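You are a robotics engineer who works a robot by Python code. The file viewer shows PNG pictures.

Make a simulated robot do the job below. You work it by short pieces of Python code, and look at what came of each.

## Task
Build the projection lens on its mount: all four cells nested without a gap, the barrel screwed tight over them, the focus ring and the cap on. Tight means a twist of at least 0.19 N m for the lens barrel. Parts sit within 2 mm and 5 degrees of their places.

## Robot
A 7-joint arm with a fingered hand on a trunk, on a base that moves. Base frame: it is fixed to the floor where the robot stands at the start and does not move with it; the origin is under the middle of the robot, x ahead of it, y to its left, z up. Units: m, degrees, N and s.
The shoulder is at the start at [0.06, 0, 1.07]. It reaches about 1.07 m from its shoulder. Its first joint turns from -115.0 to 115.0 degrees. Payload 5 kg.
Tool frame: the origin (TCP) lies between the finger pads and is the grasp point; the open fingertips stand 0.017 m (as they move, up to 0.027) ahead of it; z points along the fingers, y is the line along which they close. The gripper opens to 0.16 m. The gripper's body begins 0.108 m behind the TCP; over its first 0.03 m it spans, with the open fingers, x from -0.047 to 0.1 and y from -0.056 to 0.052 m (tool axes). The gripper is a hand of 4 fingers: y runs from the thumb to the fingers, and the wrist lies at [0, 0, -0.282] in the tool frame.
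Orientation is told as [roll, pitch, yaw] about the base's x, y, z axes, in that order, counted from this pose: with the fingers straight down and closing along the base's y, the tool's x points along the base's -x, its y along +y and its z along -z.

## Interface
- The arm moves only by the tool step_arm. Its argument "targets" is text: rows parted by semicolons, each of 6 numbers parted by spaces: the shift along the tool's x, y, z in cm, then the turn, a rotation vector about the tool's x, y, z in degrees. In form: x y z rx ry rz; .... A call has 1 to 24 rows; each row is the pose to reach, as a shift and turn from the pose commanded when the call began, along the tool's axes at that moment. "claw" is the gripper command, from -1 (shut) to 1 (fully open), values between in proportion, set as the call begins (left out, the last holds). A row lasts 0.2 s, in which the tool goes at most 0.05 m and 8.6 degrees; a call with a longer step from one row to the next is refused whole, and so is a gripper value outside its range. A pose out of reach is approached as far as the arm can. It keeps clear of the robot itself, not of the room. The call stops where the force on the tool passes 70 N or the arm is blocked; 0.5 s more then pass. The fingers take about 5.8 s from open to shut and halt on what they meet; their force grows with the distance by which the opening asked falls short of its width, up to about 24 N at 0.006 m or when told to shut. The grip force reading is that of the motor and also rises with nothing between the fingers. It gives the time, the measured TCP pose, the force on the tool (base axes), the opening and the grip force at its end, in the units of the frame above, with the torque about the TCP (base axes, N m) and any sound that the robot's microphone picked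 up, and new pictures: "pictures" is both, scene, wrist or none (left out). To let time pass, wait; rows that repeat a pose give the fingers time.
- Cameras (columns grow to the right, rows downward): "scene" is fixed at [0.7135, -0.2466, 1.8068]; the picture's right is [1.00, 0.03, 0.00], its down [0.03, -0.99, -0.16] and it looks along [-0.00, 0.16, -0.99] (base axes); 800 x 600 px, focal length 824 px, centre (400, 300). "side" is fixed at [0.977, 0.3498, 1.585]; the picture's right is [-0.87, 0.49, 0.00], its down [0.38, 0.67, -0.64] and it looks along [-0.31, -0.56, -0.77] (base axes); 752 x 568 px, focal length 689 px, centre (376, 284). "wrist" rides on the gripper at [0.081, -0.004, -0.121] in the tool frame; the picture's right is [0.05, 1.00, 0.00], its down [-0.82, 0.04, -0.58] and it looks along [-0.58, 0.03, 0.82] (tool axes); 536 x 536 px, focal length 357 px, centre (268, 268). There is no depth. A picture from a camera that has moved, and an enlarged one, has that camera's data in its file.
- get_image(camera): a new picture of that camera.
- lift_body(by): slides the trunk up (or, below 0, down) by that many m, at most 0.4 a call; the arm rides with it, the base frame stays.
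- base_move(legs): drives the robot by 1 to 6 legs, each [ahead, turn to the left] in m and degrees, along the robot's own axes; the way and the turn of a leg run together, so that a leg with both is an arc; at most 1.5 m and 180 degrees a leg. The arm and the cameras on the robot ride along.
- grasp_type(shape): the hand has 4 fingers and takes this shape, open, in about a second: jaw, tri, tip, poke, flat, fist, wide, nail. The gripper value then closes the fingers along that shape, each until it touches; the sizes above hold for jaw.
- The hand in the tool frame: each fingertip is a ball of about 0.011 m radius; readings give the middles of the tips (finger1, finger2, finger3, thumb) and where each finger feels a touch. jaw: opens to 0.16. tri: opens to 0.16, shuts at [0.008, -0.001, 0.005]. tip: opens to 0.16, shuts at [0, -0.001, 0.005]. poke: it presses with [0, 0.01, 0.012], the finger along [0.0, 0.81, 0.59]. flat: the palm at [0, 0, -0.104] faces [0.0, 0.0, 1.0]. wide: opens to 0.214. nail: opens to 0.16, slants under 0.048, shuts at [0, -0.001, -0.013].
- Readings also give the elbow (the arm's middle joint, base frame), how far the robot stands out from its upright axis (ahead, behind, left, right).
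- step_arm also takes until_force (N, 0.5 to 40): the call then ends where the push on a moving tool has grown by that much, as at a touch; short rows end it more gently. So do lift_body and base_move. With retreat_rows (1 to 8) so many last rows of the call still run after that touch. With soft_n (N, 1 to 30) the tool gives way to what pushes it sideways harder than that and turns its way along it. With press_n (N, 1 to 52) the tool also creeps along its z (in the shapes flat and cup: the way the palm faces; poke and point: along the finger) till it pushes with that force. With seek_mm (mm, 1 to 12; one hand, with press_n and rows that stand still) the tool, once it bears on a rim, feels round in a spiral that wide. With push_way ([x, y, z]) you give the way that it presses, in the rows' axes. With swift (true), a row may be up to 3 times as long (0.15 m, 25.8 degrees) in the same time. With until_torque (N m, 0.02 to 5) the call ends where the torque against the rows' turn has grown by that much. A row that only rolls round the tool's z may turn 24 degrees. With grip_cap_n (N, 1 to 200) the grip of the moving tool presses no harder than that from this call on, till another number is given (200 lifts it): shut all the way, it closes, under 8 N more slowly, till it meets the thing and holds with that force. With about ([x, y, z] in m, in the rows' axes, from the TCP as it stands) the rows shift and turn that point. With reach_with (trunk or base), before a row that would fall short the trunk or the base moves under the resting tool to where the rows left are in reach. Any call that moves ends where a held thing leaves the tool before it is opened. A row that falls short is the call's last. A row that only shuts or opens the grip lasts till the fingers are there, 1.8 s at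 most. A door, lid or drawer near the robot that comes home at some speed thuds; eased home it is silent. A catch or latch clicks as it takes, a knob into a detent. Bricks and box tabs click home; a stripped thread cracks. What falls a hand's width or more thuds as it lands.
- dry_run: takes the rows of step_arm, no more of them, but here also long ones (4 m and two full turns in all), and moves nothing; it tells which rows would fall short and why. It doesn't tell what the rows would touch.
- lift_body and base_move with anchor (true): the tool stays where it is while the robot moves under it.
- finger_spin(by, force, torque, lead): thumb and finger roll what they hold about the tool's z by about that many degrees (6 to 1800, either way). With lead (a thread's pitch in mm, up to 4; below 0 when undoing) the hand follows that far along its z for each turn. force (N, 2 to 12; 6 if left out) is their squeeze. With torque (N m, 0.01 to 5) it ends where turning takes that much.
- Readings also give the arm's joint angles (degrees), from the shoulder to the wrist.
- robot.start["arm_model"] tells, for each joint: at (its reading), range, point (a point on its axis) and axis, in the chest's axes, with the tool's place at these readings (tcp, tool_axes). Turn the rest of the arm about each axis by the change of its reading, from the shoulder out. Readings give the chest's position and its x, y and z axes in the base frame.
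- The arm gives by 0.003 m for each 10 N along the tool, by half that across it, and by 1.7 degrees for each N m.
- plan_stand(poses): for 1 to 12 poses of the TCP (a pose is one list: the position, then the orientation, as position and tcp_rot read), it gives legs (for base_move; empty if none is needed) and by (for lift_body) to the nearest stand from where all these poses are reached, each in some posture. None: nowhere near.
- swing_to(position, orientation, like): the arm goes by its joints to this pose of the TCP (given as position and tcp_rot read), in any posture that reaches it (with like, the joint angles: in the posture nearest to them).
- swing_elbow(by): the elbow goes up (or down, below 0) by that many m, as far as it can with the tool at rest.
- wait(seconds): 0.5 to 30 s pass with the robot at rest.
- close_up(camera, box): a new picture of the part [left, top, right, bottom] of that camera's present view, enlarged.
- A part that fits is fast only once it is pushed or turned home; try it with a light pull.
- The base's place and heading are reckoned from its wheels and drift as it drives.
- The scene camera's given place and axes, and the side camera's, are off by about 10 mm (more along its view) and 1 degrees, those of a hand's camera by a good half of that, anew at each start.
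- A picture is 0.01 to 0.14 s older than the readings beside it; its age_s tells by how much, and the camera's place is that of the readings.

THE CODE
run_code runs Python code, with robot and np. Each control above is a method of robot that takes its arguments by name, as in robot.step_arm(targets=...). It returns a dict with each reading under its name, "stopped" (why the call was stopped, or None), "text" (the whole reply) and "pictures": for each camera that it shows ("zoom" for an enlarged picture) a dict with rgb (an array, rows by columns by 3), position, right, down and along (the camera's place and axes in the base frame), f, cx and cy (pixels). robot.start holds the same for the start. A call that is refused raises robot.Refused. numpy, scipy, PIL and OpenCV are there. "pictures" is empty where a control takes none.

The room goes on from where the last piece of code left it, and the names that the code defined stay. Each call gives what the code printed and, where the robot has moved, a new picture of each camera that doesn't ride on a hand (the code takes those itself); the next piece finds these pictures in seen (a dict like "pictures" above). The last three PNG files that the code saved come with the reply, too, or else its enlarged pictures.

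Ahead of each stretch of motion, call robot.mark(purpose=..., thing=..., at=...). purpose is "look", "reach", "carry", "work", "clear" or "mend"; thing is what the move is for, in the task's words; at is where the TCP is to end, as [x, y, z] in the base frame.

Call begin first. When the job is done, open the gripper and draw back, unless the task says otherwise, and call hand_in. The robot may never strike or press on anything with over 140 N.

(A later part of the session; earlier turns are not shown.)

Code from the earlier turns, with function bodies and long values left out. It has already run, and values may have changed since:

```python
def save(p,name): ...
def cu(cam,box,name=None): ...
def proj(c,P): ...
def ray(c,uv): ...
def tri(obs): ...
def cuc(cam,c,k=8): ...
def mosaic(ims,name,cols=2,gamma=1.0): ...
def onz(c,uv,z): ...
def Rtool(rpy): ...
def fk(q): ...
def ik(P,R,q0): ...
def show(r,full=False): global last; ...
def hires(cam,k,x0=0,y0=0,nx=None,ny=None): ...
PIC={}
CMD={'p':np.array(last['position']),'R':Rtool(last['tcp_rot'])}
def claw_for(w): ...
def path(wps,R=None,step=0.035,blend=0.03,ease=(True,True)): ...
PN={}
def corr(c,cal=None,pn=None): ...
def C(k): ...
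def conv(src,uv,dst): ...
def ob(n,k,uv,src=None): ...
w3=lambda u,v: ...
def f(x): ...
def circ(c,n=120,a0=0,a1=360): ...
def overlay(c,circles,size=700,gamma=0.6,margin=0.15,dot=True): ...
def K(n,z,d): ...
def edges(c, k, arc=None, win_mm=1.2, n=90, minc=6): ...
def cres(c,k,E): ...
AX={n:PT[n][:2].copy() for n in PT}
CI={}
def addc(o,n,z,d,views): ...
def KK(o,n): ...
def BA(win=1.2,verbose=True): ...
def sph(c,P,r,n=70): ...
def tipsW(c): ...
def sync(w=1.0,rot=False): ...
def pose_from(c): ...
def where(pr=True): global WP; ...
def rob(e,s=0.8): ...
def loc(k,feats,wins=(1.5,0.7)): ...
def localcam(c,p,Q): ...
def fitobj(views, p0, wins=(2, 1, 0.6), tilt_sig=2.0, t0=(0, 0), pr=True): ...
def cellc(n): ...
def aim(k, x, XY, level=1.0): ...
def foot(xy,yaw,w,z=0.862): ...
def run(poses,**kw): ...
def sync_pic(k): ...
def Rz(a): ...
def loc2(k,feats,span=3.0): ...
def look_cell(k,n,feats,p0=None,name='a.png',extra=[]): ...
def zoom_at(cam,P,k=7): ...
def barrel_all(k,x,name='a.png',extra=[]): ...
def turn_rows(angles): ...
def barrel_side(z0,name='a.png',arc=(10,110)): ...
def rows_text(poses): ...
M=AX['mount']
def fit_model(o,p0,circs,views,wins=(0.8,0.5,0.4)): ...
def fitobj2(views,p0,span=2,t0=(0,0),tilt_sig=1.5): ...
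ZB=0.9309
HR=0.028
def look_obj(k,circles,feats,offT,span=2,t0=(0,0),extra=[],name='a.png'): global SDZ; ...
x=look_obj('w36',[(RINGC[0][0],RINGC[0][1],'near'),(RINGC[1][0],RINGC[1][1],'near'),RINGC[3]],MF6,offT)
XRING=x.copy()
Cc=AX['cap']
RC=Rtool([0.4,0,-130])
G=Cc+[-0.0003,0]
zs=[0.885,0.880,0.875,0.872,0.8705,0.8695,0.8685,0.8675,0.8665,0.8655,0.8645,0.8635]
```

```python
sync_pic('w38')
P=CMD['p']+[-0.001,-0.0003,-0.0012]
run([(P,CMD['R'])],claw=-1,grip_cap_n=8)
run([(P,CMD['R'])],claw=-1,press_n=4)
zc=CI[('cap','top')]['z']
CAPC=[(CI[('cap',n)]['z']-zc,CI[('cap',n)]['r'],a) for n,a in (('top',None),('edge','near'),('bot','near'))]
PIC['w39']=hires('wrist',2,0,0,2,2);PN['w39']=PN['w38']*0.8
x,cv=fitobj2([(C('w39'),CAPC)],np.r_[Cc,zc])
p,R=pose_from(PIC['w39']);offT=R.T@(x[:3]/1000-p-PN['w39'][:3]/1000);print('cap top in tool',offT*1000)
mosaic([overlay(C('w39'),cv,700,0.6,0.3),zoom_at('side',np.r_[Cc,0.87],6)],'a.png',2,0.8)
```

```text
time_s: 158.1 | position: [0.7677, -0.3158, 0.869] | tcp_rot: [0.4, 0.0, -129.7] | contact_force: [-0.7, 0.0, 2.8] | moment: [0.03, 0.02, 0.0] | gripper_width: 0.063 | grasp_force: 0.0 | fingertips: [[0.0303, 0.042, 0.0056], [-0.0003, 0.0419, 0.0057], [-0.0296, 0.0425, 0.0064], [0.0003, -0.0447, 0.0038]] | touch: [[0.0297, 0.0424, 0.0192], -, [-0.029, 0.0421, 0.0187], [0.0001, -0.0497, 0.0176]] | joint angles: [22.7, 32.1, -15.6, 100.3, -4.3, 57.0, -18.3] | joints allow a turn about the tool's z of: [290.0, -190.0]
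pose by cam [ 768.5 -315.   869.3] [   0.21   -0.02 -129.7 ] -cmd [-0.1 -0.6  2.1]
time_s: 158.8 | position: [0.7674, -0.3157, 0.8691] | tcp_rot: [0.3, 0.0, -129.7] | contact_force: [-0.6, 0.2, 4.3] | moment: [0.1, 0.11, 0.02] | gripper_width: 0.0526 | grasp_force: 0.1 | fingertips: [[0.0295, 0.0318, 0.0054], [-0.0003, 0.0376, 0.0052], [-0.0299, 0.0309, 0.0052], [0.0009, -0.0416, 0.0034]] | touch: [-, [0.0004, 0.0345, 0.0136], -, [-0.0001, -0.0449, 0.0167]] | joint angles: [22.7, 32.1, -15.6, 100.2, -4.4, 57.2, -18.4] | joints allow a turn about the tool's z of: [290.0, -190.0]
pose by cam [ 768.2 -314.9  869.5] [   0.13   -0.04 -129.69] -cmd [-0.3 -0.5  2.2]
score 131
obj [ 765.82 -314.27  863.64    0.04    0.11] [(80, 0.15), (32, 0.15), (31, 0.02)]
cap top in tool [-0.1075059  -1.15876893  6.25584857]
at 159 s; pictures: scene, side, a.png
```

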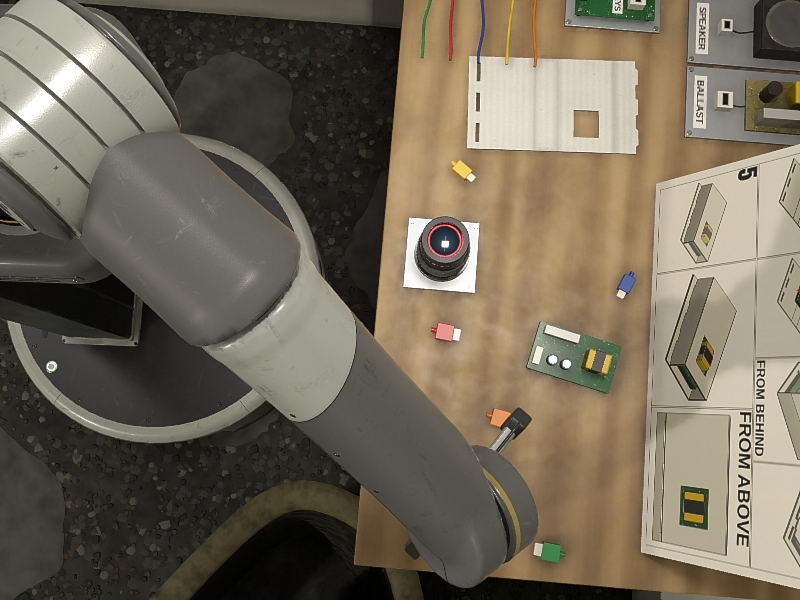

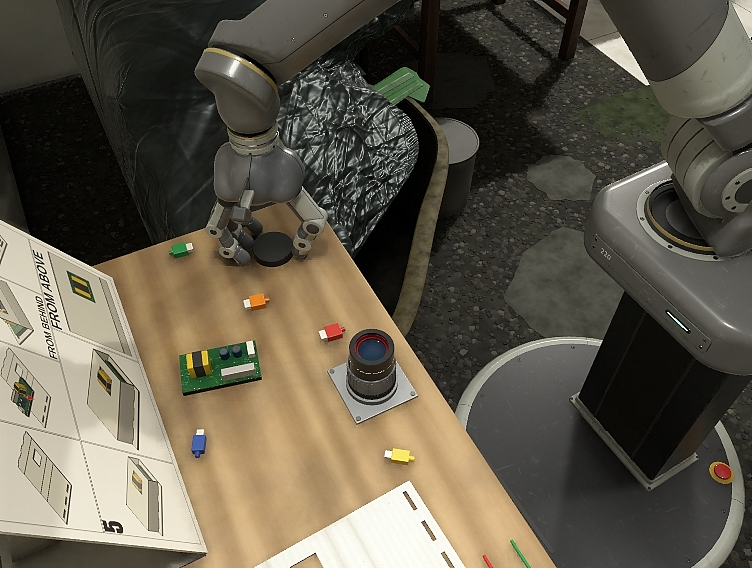

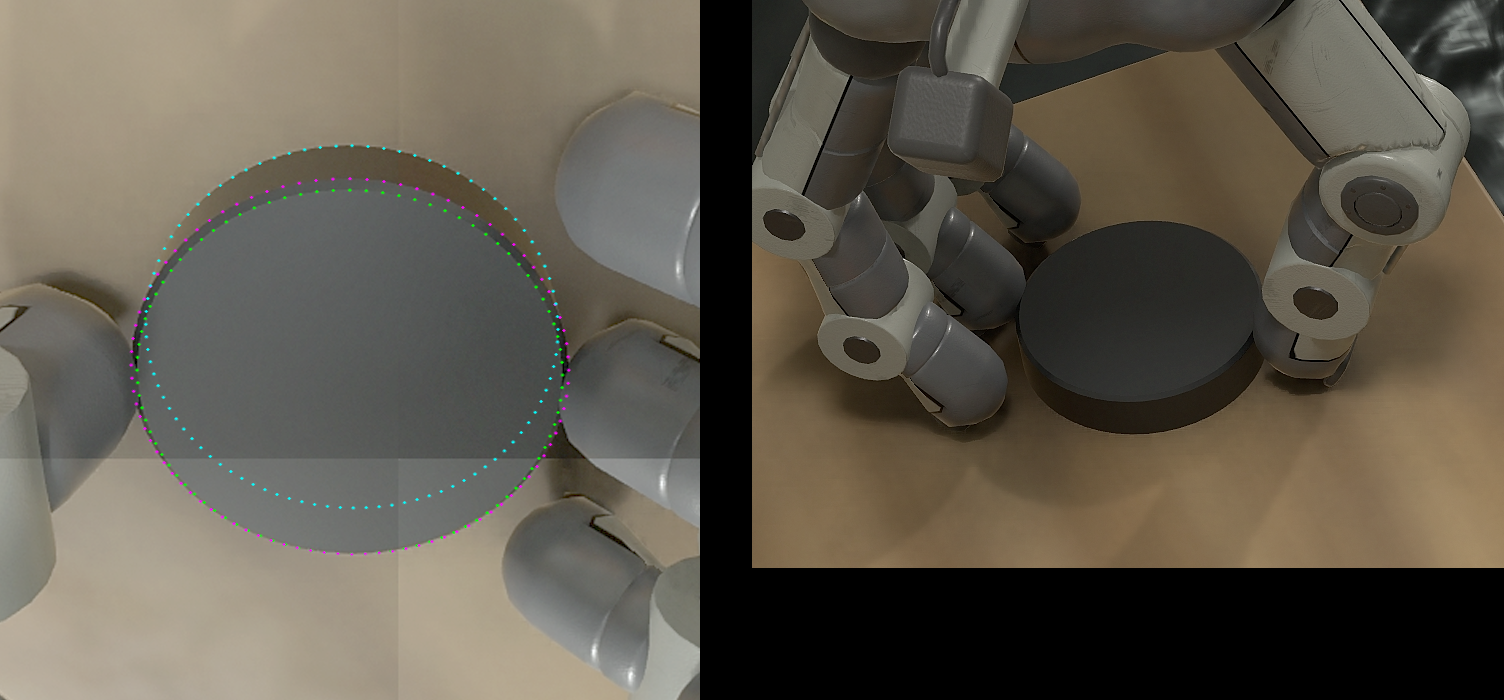

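```python
run([(P,CMD['R'])]*6,press_n=4)
PIC['w39']=hires('wrist',2,0,0,2,2);PN['w39']=PN['w38']*0.8
x,cv=fitobj2([(C('w39'),CAPC)],x[:3]/1000)
p,R=pose_from(PIC['w39']);offT=R.T@(x[:3]/1000-p-PN['w39'][:3]/1000);print('cap top in tool',offT*1000)
mosaic([overlay(C('w39'),cv,700,0.6,0.3),zoom_at('side',np.r_[Cc,0.87],6)],'a.png',2,0.8)
```

```text
time_s: 160.2 | position: [0.7679, -0.3161, 0.869] | tcp_rot: [0.4, 0.0, -129.7] | contact_force: [-0.2, 0.0, 4.7] | mean force: [-0.12, -0.07, 4.0] | moment: [0.03, 0.01, 0.01] | gripper_width: 0.0448 | grasp_force: 8.4 | fingertips: [[0.03, 0.0221, 0.0066], [0.0, 0.0369, 0.0061], [-0.0299, 0.0221, 0.0054], [-0.0004, -0.0404, 0.0041]] | touch: [[0.0258, 0.0164, 0.0095], [0.0, 0.0298, 0.0093], [-0.0262, 0.0184, 0.0106], [0.0004, -0.0331, 0.0081]] | joint angles: [22.7, 32.1, -15.6, 100.2, -4.4, 57.1, -18.3] | joints allow a turn about the tool's z of: [290.0, -190.0]
pose by cam [ 768.8 -315.3  869.3] [   0.21   -0.07 -129.68] -cmd [ 0.2 -0.9  2. ]
score 105
obj [ 766.44 -314.59  863.32    0.19    0.38] [(74, 0.15), (27, 0.14), (23, 0.03)]
cap top in tool [ 0.01077103 -1.13813339  6.41645799]
at 160 s; pictures: scene, side, a.png
```

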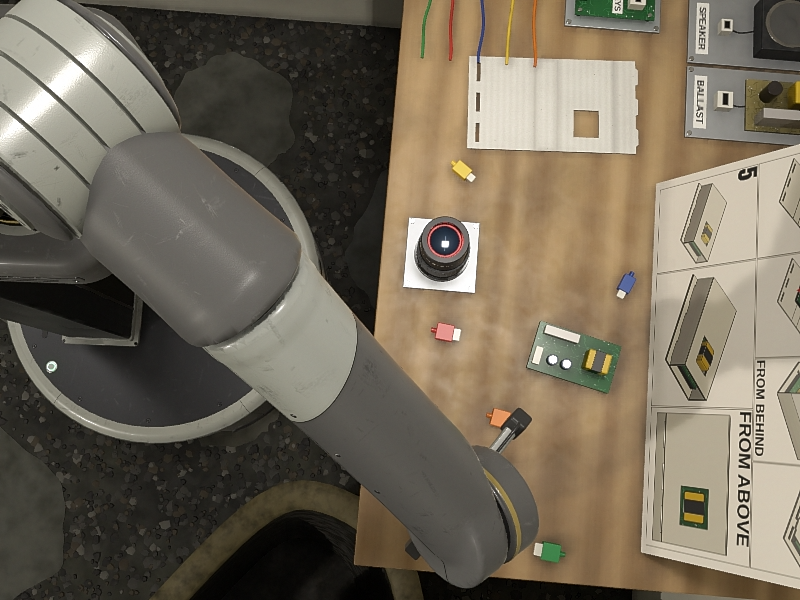

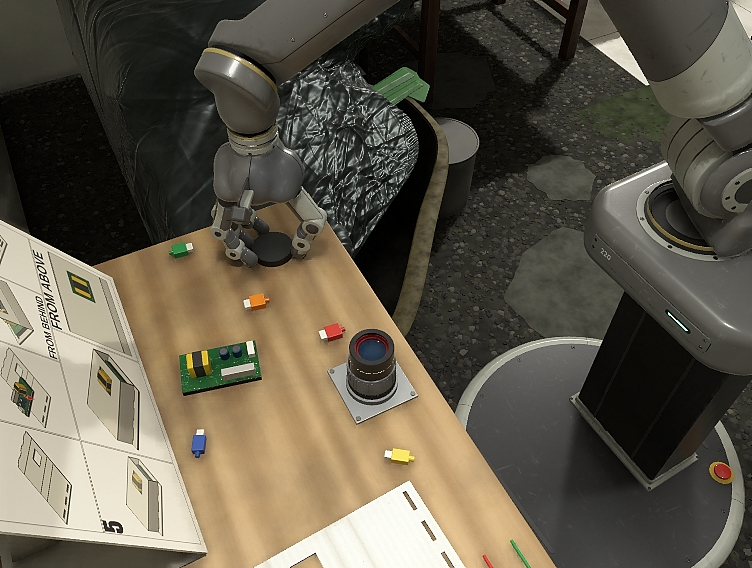

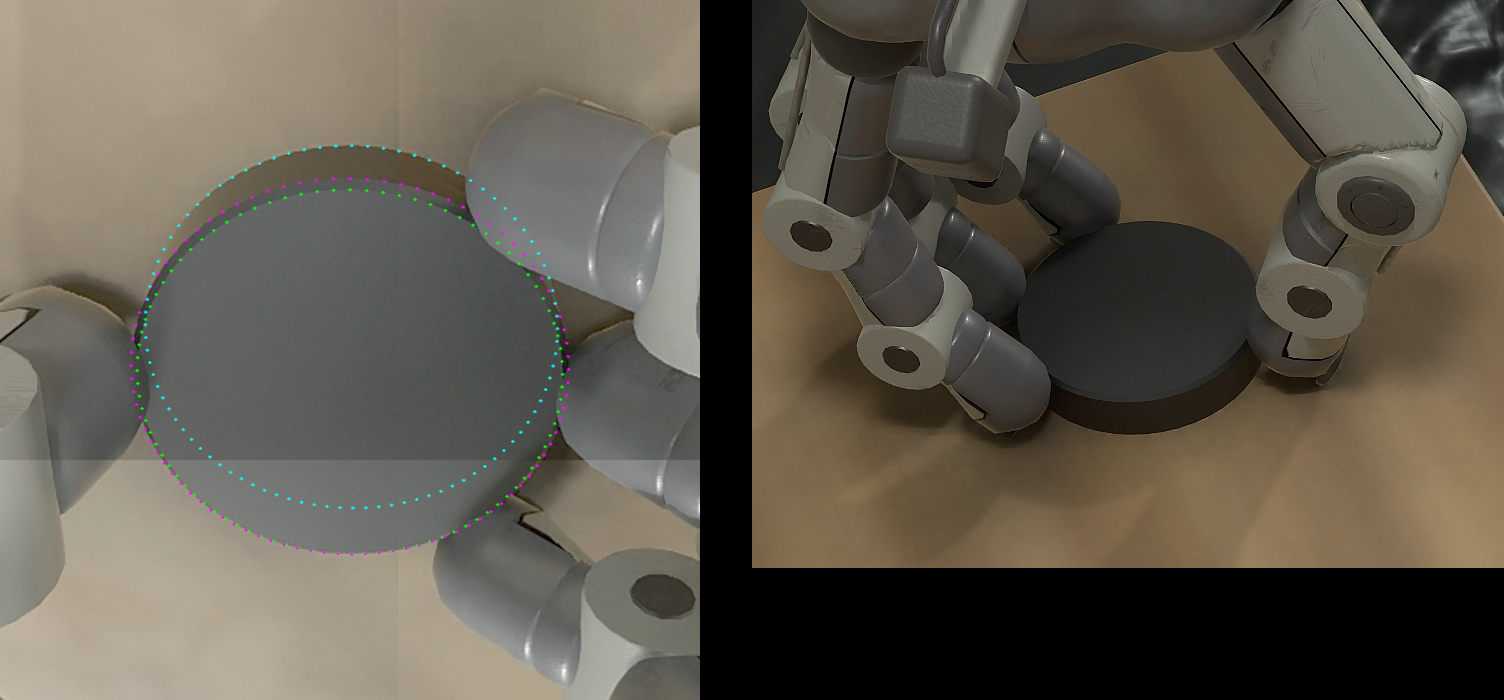

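```python
robot.mark(purpose='carry',thing='lens cap',at=[float(M[0]),float(M[1]),0.94])
P0=CMD['p'].copy()
run([(P0+[0,0,d/1000],CMD['R']) for d in (2,4.5,8,12)])
PIC['w40']=hires('wrist',2,0,0,2,2);PN['w40']=PN['w38']*0.6
p,R=pose_from(PIC['w40']);p=p+PN['w40'][:3]/1000
x,cv=fitobj2([(C('w40'),CAPC)],p+R@offT)
print('cap top in tool',R.T@(x[:3]-p*1000))
mosaic([overlay(C('w40'),cv,700,0.6,0.3),zoom_at('side',np.r_[Cc,0.87],6)],'a.png',2,0.8)
```

```text
time_s: 161.3 | position: [0.7683, -0.3156, 0.8785] | tcp_rot: [0.4, -0.1, -129.7] | contact_force: [0.6, -0.5, 0.3] | moment: [0.01, -0.03, 0.01] | gripper_width: 0.0446 | grasp_force: 8.0 | fingertips: [[0.03, 0.0221, 0.0066], [0.0, 0.0369, 0.0061], [-0.0299, 0.0221, 0.0054], [-0.0004, -0.0404, 0.0041]] | touch: [[0.0246, 0.0161, 0.006], [-0.0007, 0.0274, 0.0053], [-0.0232, 0.0169, 0.0065], [-0.0002, -0.0306, 0.0057]] | joint angles: [22.5, 31.2, -15.8, 99.9, -5.2, 58.5, -18.5] | joints allow a turn about the tool's z of: [290.0, -190.0]
pose by cam [ 768.2 -315.2  879.3] [   0.32   -0.04 -129.73] -cmd [-0.4 -0.8  0. ]
score 102
obj [ 766.13 -314.26  873.45   -0.02    0.05] [(77, 0.19), (26, 0.13), (20, 0.16)]
cap top in tool [ 0.07754362 -1.34754345  6.1538424 ]
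at 161 s; pictures: scene, side, a.png
```

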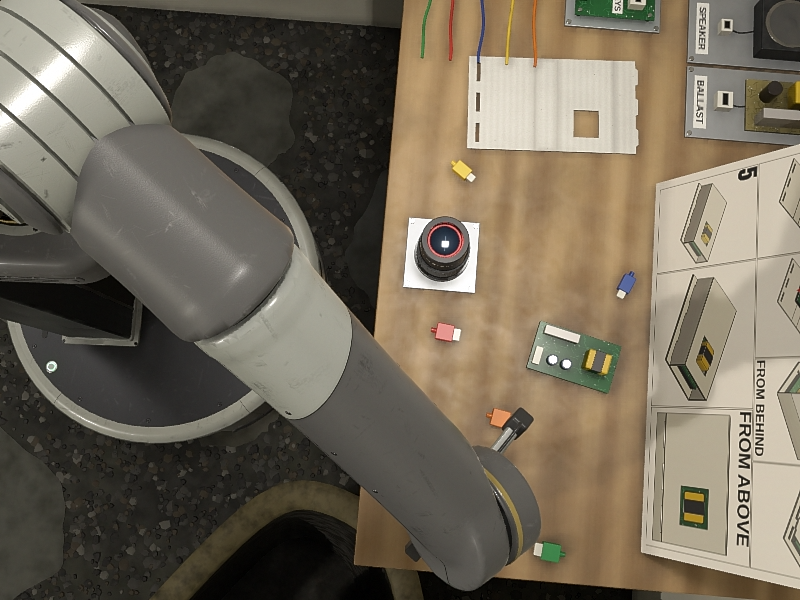

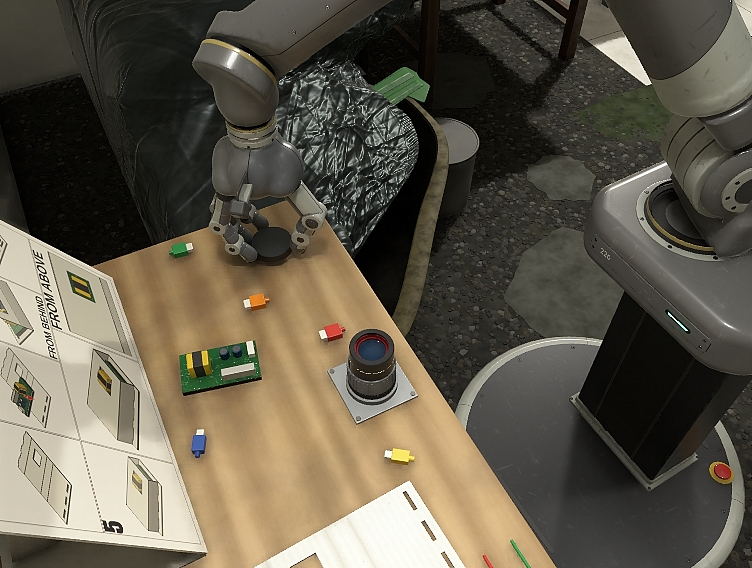

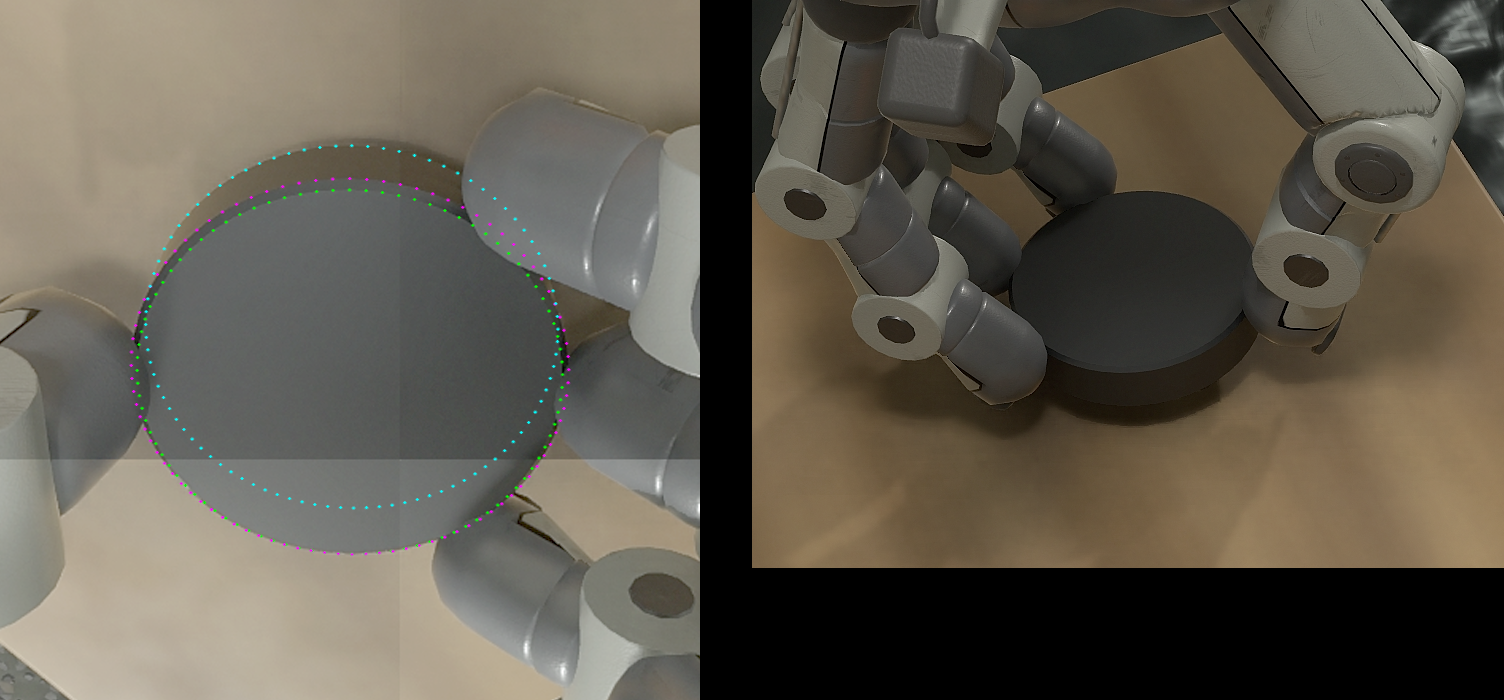

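```python
sync_pic('w40');offT=CMD['R'].T@(x[:3]/1000-CMD['p'])
T=AX['bm']-(CMD['R']@offT)[:2]
run(path([[CMD['p'][0],CMD['p'][1]+0.005,0.915],[T[0]+0.005,T[1]-0.11,0.974],[*T,0.974],[*T,0.958]],None,step=0.028,blend=0.03))
MF7=[('bolt0','top',None),('bolt1','top',None),('mount','disc',(-10,100)),('bm','line','near')]
x=look_obj('w41',CAPC,MF7,offT)
x,_=fitobj([(C('w41'),CAPC),(SDZ,CAPC)],x[:3]/1000,wins=(0.5,0.4),t0=x[3:]);print(x[:2]-AX['bm']*1000)
```

```text
time_s: 164.6 | position: [0.7559, -0.0503, 0.958] | tcp_rot: [0.4, -0.1, -129.7] | contact_force: [0.1, -0.1, 0.2] | moment: [0.0, 0.0, -0.01] | gripper_width: 0.0446 | grasp_force: 8.1 | fingertips: [[0.03, 0.0221, 0.0066], [0.0, 0.0369, 0.0061], [-0.0299, 0.0221, 0.0054], [-0.0004, -0.0404, 0.0041]] | touch: [[0.0239, 0.0161, 0.0059], [0.0, 0.0282, 0.006], [-0.0233, 0.0168, 0.0058], [-0.0003, -0.031, 0.0063]] | joint angles: [-2.4, 10.7, -10.0, 116.3, -14.7, 62.1, 14.6] | joints allow a turn about the tool's z of: [160.0, -190.0]
pose by cam [755.8 -51.  957.6] [   0.38   -0.17 -129.75] -cmd [ 2.7  0.8 -0.4]
loc2 103 [-0.72 -0.19 -0.64 -0.01 -0.01 -0.02]
score 92
obj [754.15 -50.31 950.85  -0.12  -0.14] [(71, 0.37), (26, 0.14), (20, 0.24)]
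offset to mount [1.96 0.49] in tool [ 0.12 -1.34  6.07]
obj [754.02 -50.37 950.57  -0.01   0.56] [(67, 0.23), (26, 0.18), (21, 0.3), (54, 0.14), (25, 0.19), (23, 0.27)]
[1.93366423 0.52679768]
at 165 s; pictures: scene, side, a.png
```

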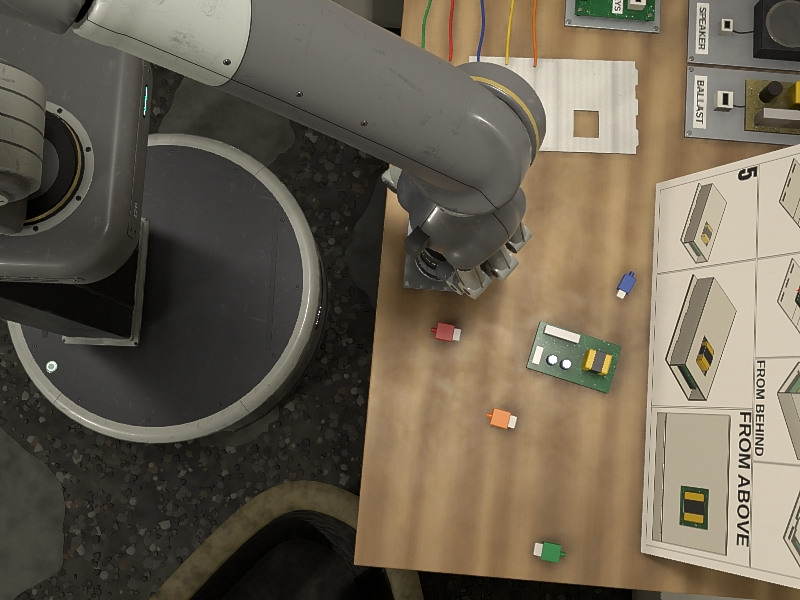

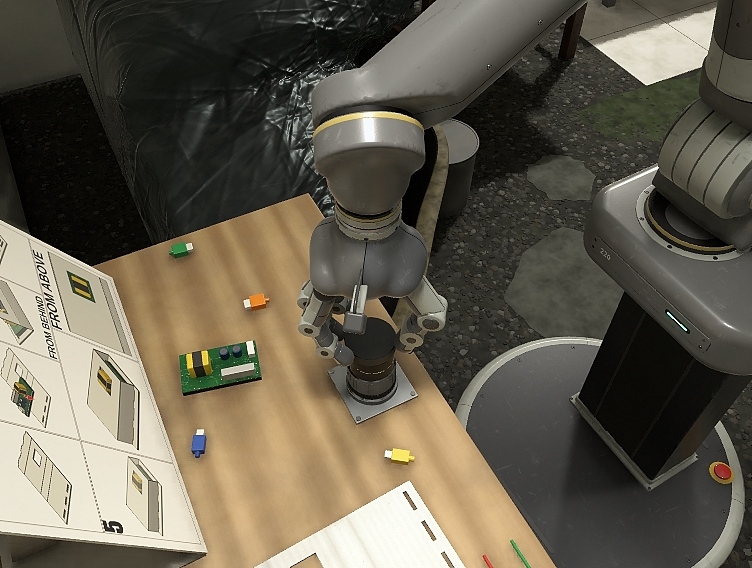

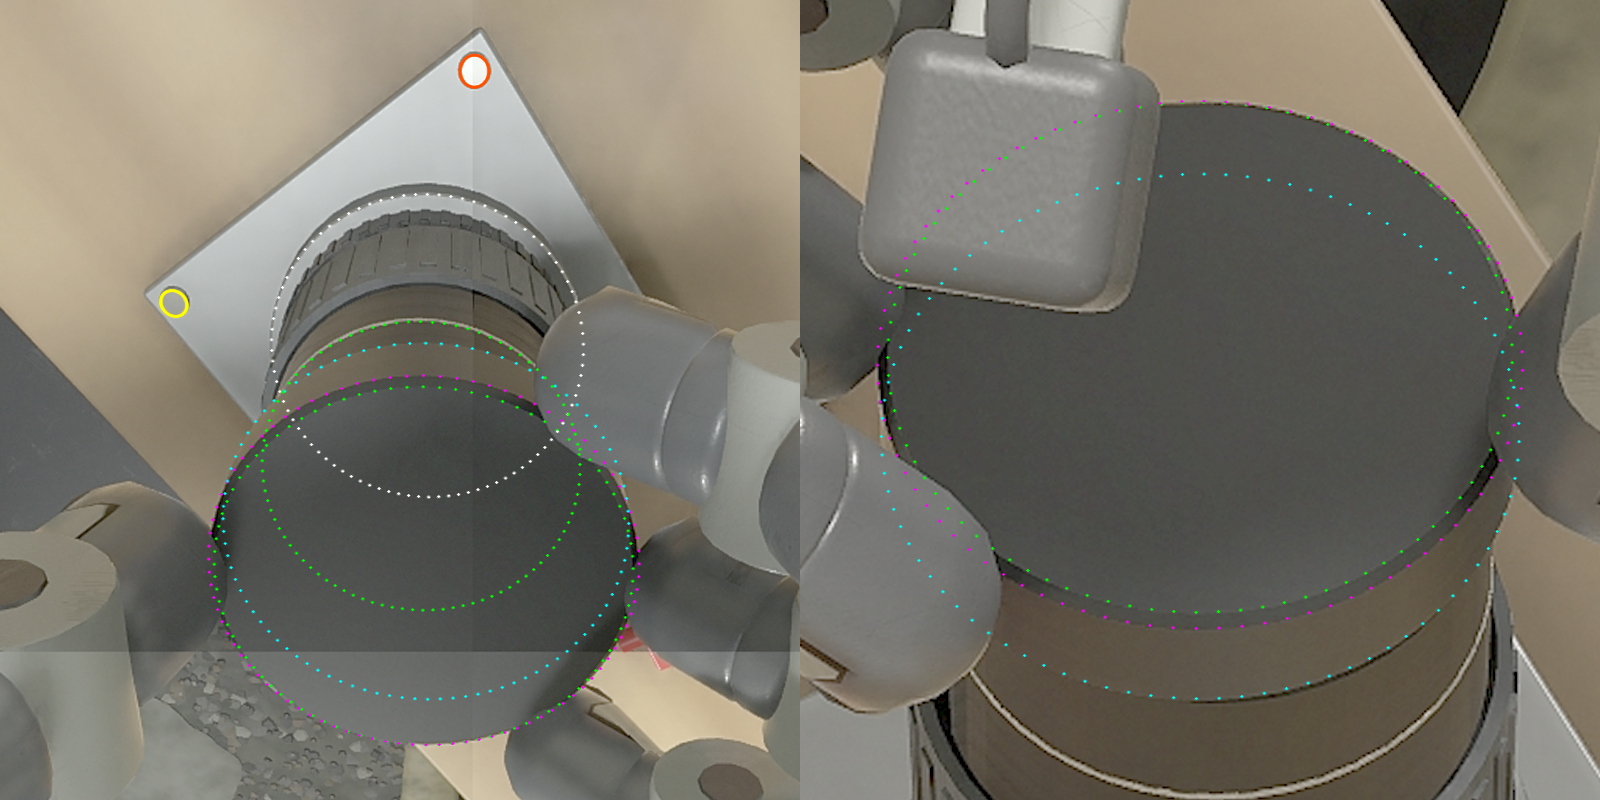

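```python
sync_pic('w41');P0=CMD['p'].copy();HC=0.0125
run([(P0+np.array([-1.3,-0.4,-d])/1000,CMD['R']) for d in (2.5,4.8,6.0)])
x=look_obj('w42',CAPC,MF7,offT)
x,_=fitobj([(C('w42'),CAPC),(SDZ,CAPC)],x[:3]/1000,wins=(0.5,0.4),t0=x[3:]);print(x[:2]-AX['bm']*1000,x[2]-1000*(HC+ZB))
```

```text
time_s: 165.5 | position: [0.7542, -0.0504, 0.9498] | tcp_rot: [0.4, -0.1, -129.7] | contact_force: [0.3, 0.0, -0.5] | moment: [0.03, 0.01, -0.04] | gripper_width: 0.0446 | grasp_force: 8.3 | fingertips: [[0.03, 0.0221, 0.0066], [0.0, 0.0369, 0.0061], [-0.0299, 0.0221, 0.0054], [-0.0004, -0.0404, 0.0041]] | touch: [[0.0236, 0.0159, 0.0064], [-0.0002, 0.0279, 0.0056], [-0.0234, 0.0167, 0.0063], [0.0, -0.0315, 0.006]] | joint angles: [-2.3, 11.1, -10.0, 117.0, -14.2, 60.7, 14.8] | joints allow a turn about the tool's z of: [160.0, -190.0]
pose by cam [754.4 -50.8 951.1] [   0.4    -0.05 -129.8 ] -cmd [0.7 0.8 0.2]
loc2 100 [-0.74 -0.64 -0.4   0.    0.   -0.01]
score 95
obj [752.78 -50.57 944.59  -0.05  -0.15] [(72, 0.32), (26, 0.16), (21, 0.27)]
offset to mount [0.59 0.23] in tool [ 0.11 -1.33  6.11]
obj [752.6  -50.71 944.06  -0.1    0.39] [(67, 0.3), (26, 0.31), (20, 0.33), (55, 0.26), (25, 0.03), (24, 0.46)]
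[0.50737443 0.18957176] 0.6556571499261281
at 166 s; pictures: scene, side, a.png
```

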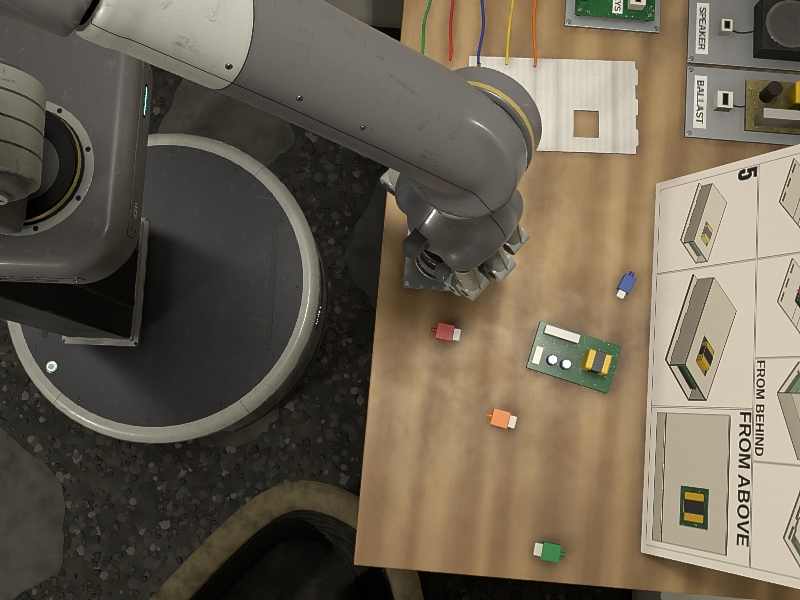

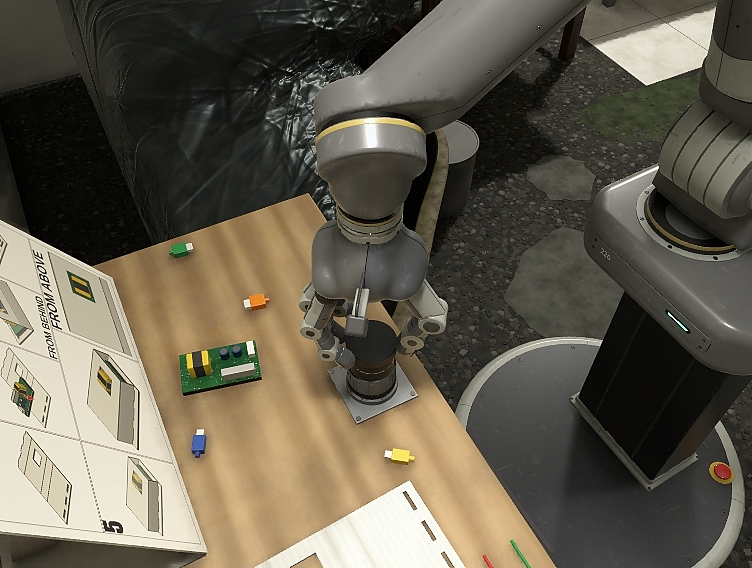

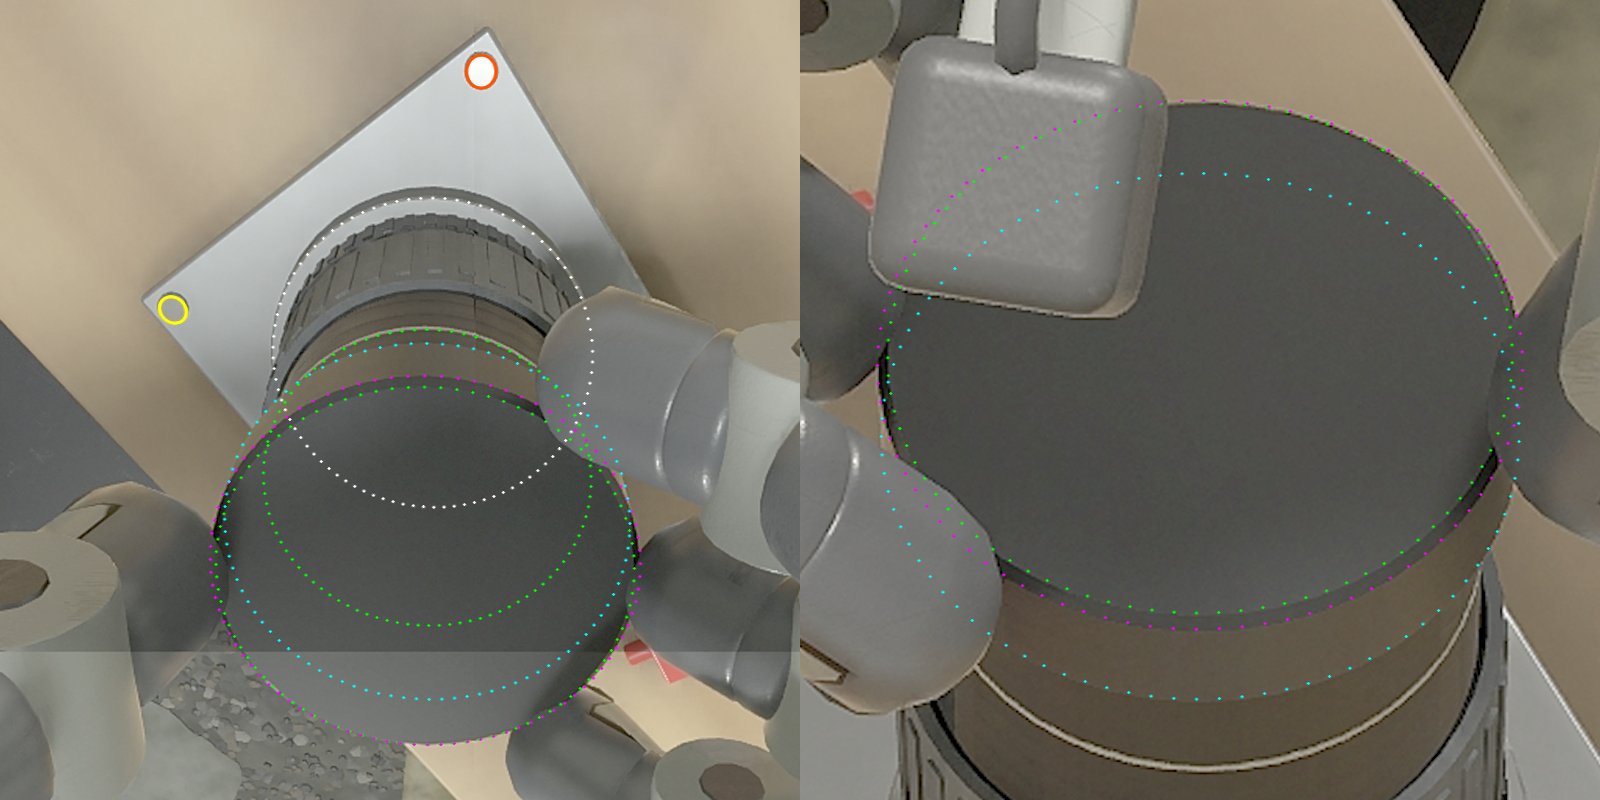

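```python
sync_pic('w42');P0=CMD['p'].copy()
robot.mark(purpose='work',thing='lens cap',at=[float(M[0]),float(M[1]),0.939])
run([(P0+np.array([-0.5,-0.2,-d])/1000,CMD['R']) for d in np.arange(1,17)*1.1],until_force=10)
x=look_obj('w43',CAPC,MF7,offT)
x,_=fitobj([(C('w43'),CAPC),(SDZ,CAPC)],x[:3]/1000,wins=(0.5,0.4),t0=x[3:]);print(x[:2]-AX['bm']*1000,'top over barrel',x[2]-1000*ZB)
```

```text
time_s: 169.4 | position: [0.7537, -0.0534, 0.9406] | tcp_rot: [0.3, 0.0, -129.7] | contact_force: [0.1, 0.5, 3.8] | moment: [0.0, -0.05, 0.02] | gripper_width: 0.045 | grasp_force: 8.2 | fingertips: [[0.03, 0.0221, 0.0066], [0.0002, 0.0367, 0.0065], [-0.0302, 0.0207, 0.0058], [-0.0004, -0.0404, 0.0041]] | touch: [[0.024, 0.0156, 0.0062], [-0.0003, 0.0281, 0.0055], [-0.0229, 0.0173, 0.0057], [0.0001, -0.031, 0.0039]] | joint angles: [-2.1, 11.8, -10.0, 117.9, -13.3, 58.7, 15.2] | joints allow a turn about the tool's z of: [270.0, -190.0] | stopped in row 16: the force on the tool changed by as much as was asked; the commanded pose now lies on the row's line, as far along as the tool got
pose by cam [754.  -51.  939.4] [   0.47    0.07 -129.66] -cmd [0.8 0.6 6.3]
loc2 76 [-1.31 -1.3  -0.13 -0.   -0.   -0.02]
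score 94
obj [751.97 -51.28 934.93   0.24  -0.12] [(75, 0.32), (26, 0.15), (22, 0.24)]
offset to mount [-0.21 -0.48] in tool [ 0.35 -1.25  4.37]
obj [751.88 -51.34 934.75   0.15   0.13] [(72, 0.32), (26, 0.23), (22, 0.28), (56, 0.24), (24, 0.25), (21, 0.2)]
[-0.20848036 -0.43498658] top over barrel 3.849627657602582
at 169 s; pictures: scene, side, a.png
```

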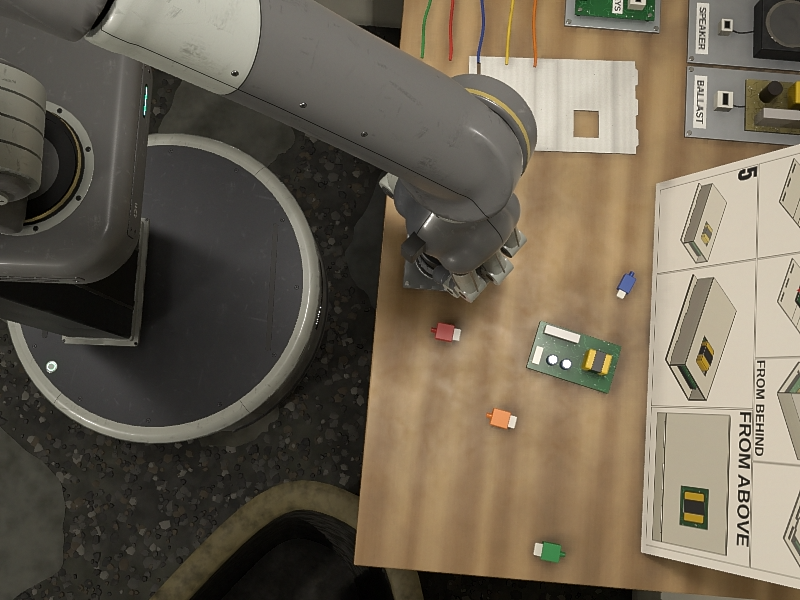

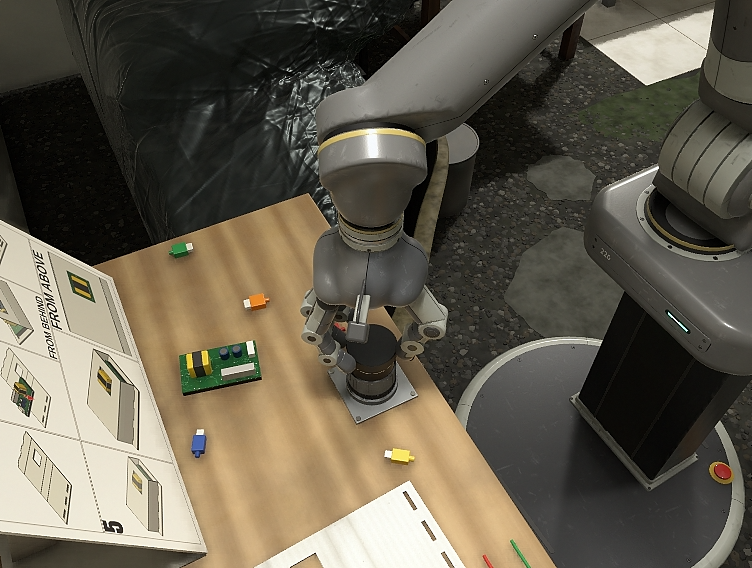

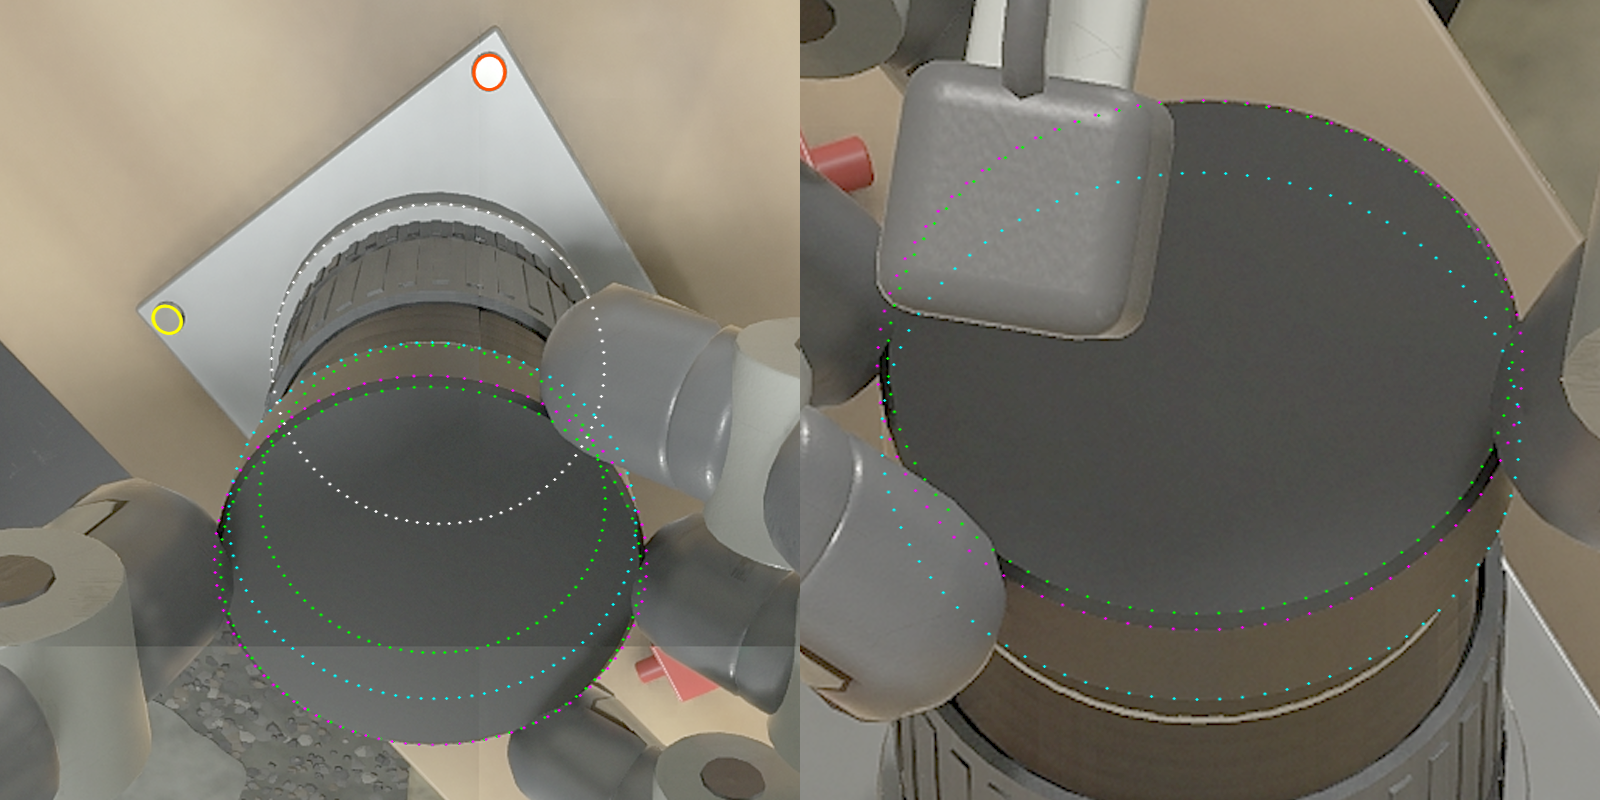

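```python
run([(CMD['p'],CMD['R'])]*8,grip_cap_n=24,press_n=22)
MF8=MF7[:3]
x=look_obj('w44',CAPC,MF8,np.array([0.00035,-0.00125,0.004]))
x,_=fitobj([(C('w44'),CAPC),(SDZ,CAPC)],x[:3]/1000,wins=(0.5,0.4),t0=x[3:]);print(x[:2]-AX['bm']*1000,'top over barrel',x[2]-1000*ZB)
```

```text
time_s: 171.2 | position: [0.7528, -0.0512, 0.9354] | tcp_rot: [0.5, 0.2, -129.6] | contact_force: [1.4, 1.6, 19.6] | mean force: [0.99, 1.38, 17.2] | moment: [0.03, 0.04, 0.04] | gripper_width: 0.0445 | grasp_force: 23.7 | fingertips: [[0.0301, 0.0203, 0.0044], [0.0002, 0.0367, 0.0065], [-0.0299, 0.0202, 0.0048], [-0.0007, -0.0397, 0.004]] | touch: [[0.0238, 0.0161, 0.0054], [0.0, 0.0274, 0.0043], [-0.024, 0.0157, 0.0054], [-0.0002, -0.0307, 0.0044]] | joint angles: [-2.0, 12.2, -9.9, 118.2, -12.7, 57.7, 15.1] | joints allow a turn about the tool's z of: [270.0, -200.0] | heard: snap
pose by cam [753.3 -52.2 935.9] [   0.59    0.18 -129.57] -cmd [-0.7 -1.2 -3.5]
loc2 76 [-0.38  0.48 -0.67 -0.   -0.   -0.02]
score 92
obj [752.28 -50.82 933.59  -0.05  -0.22] [(69, 0.27), (27, 0.17), (22, 0.16)]
offset to mount [ 0.09 -0.02] in tool [ 0.25 -1.11  1.62]
obj [752.33 -50.72 933.88   0.13  -0.38] [(72, 0.42), (27, 0.34), (22, 0.26), (50, 0.34), (24, 0.24), (13, 1.01)]
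[0.24240054 0.17717338] top over barrel 2.9807976244464953
at 171 s; pictures: scene, side, a.png
```

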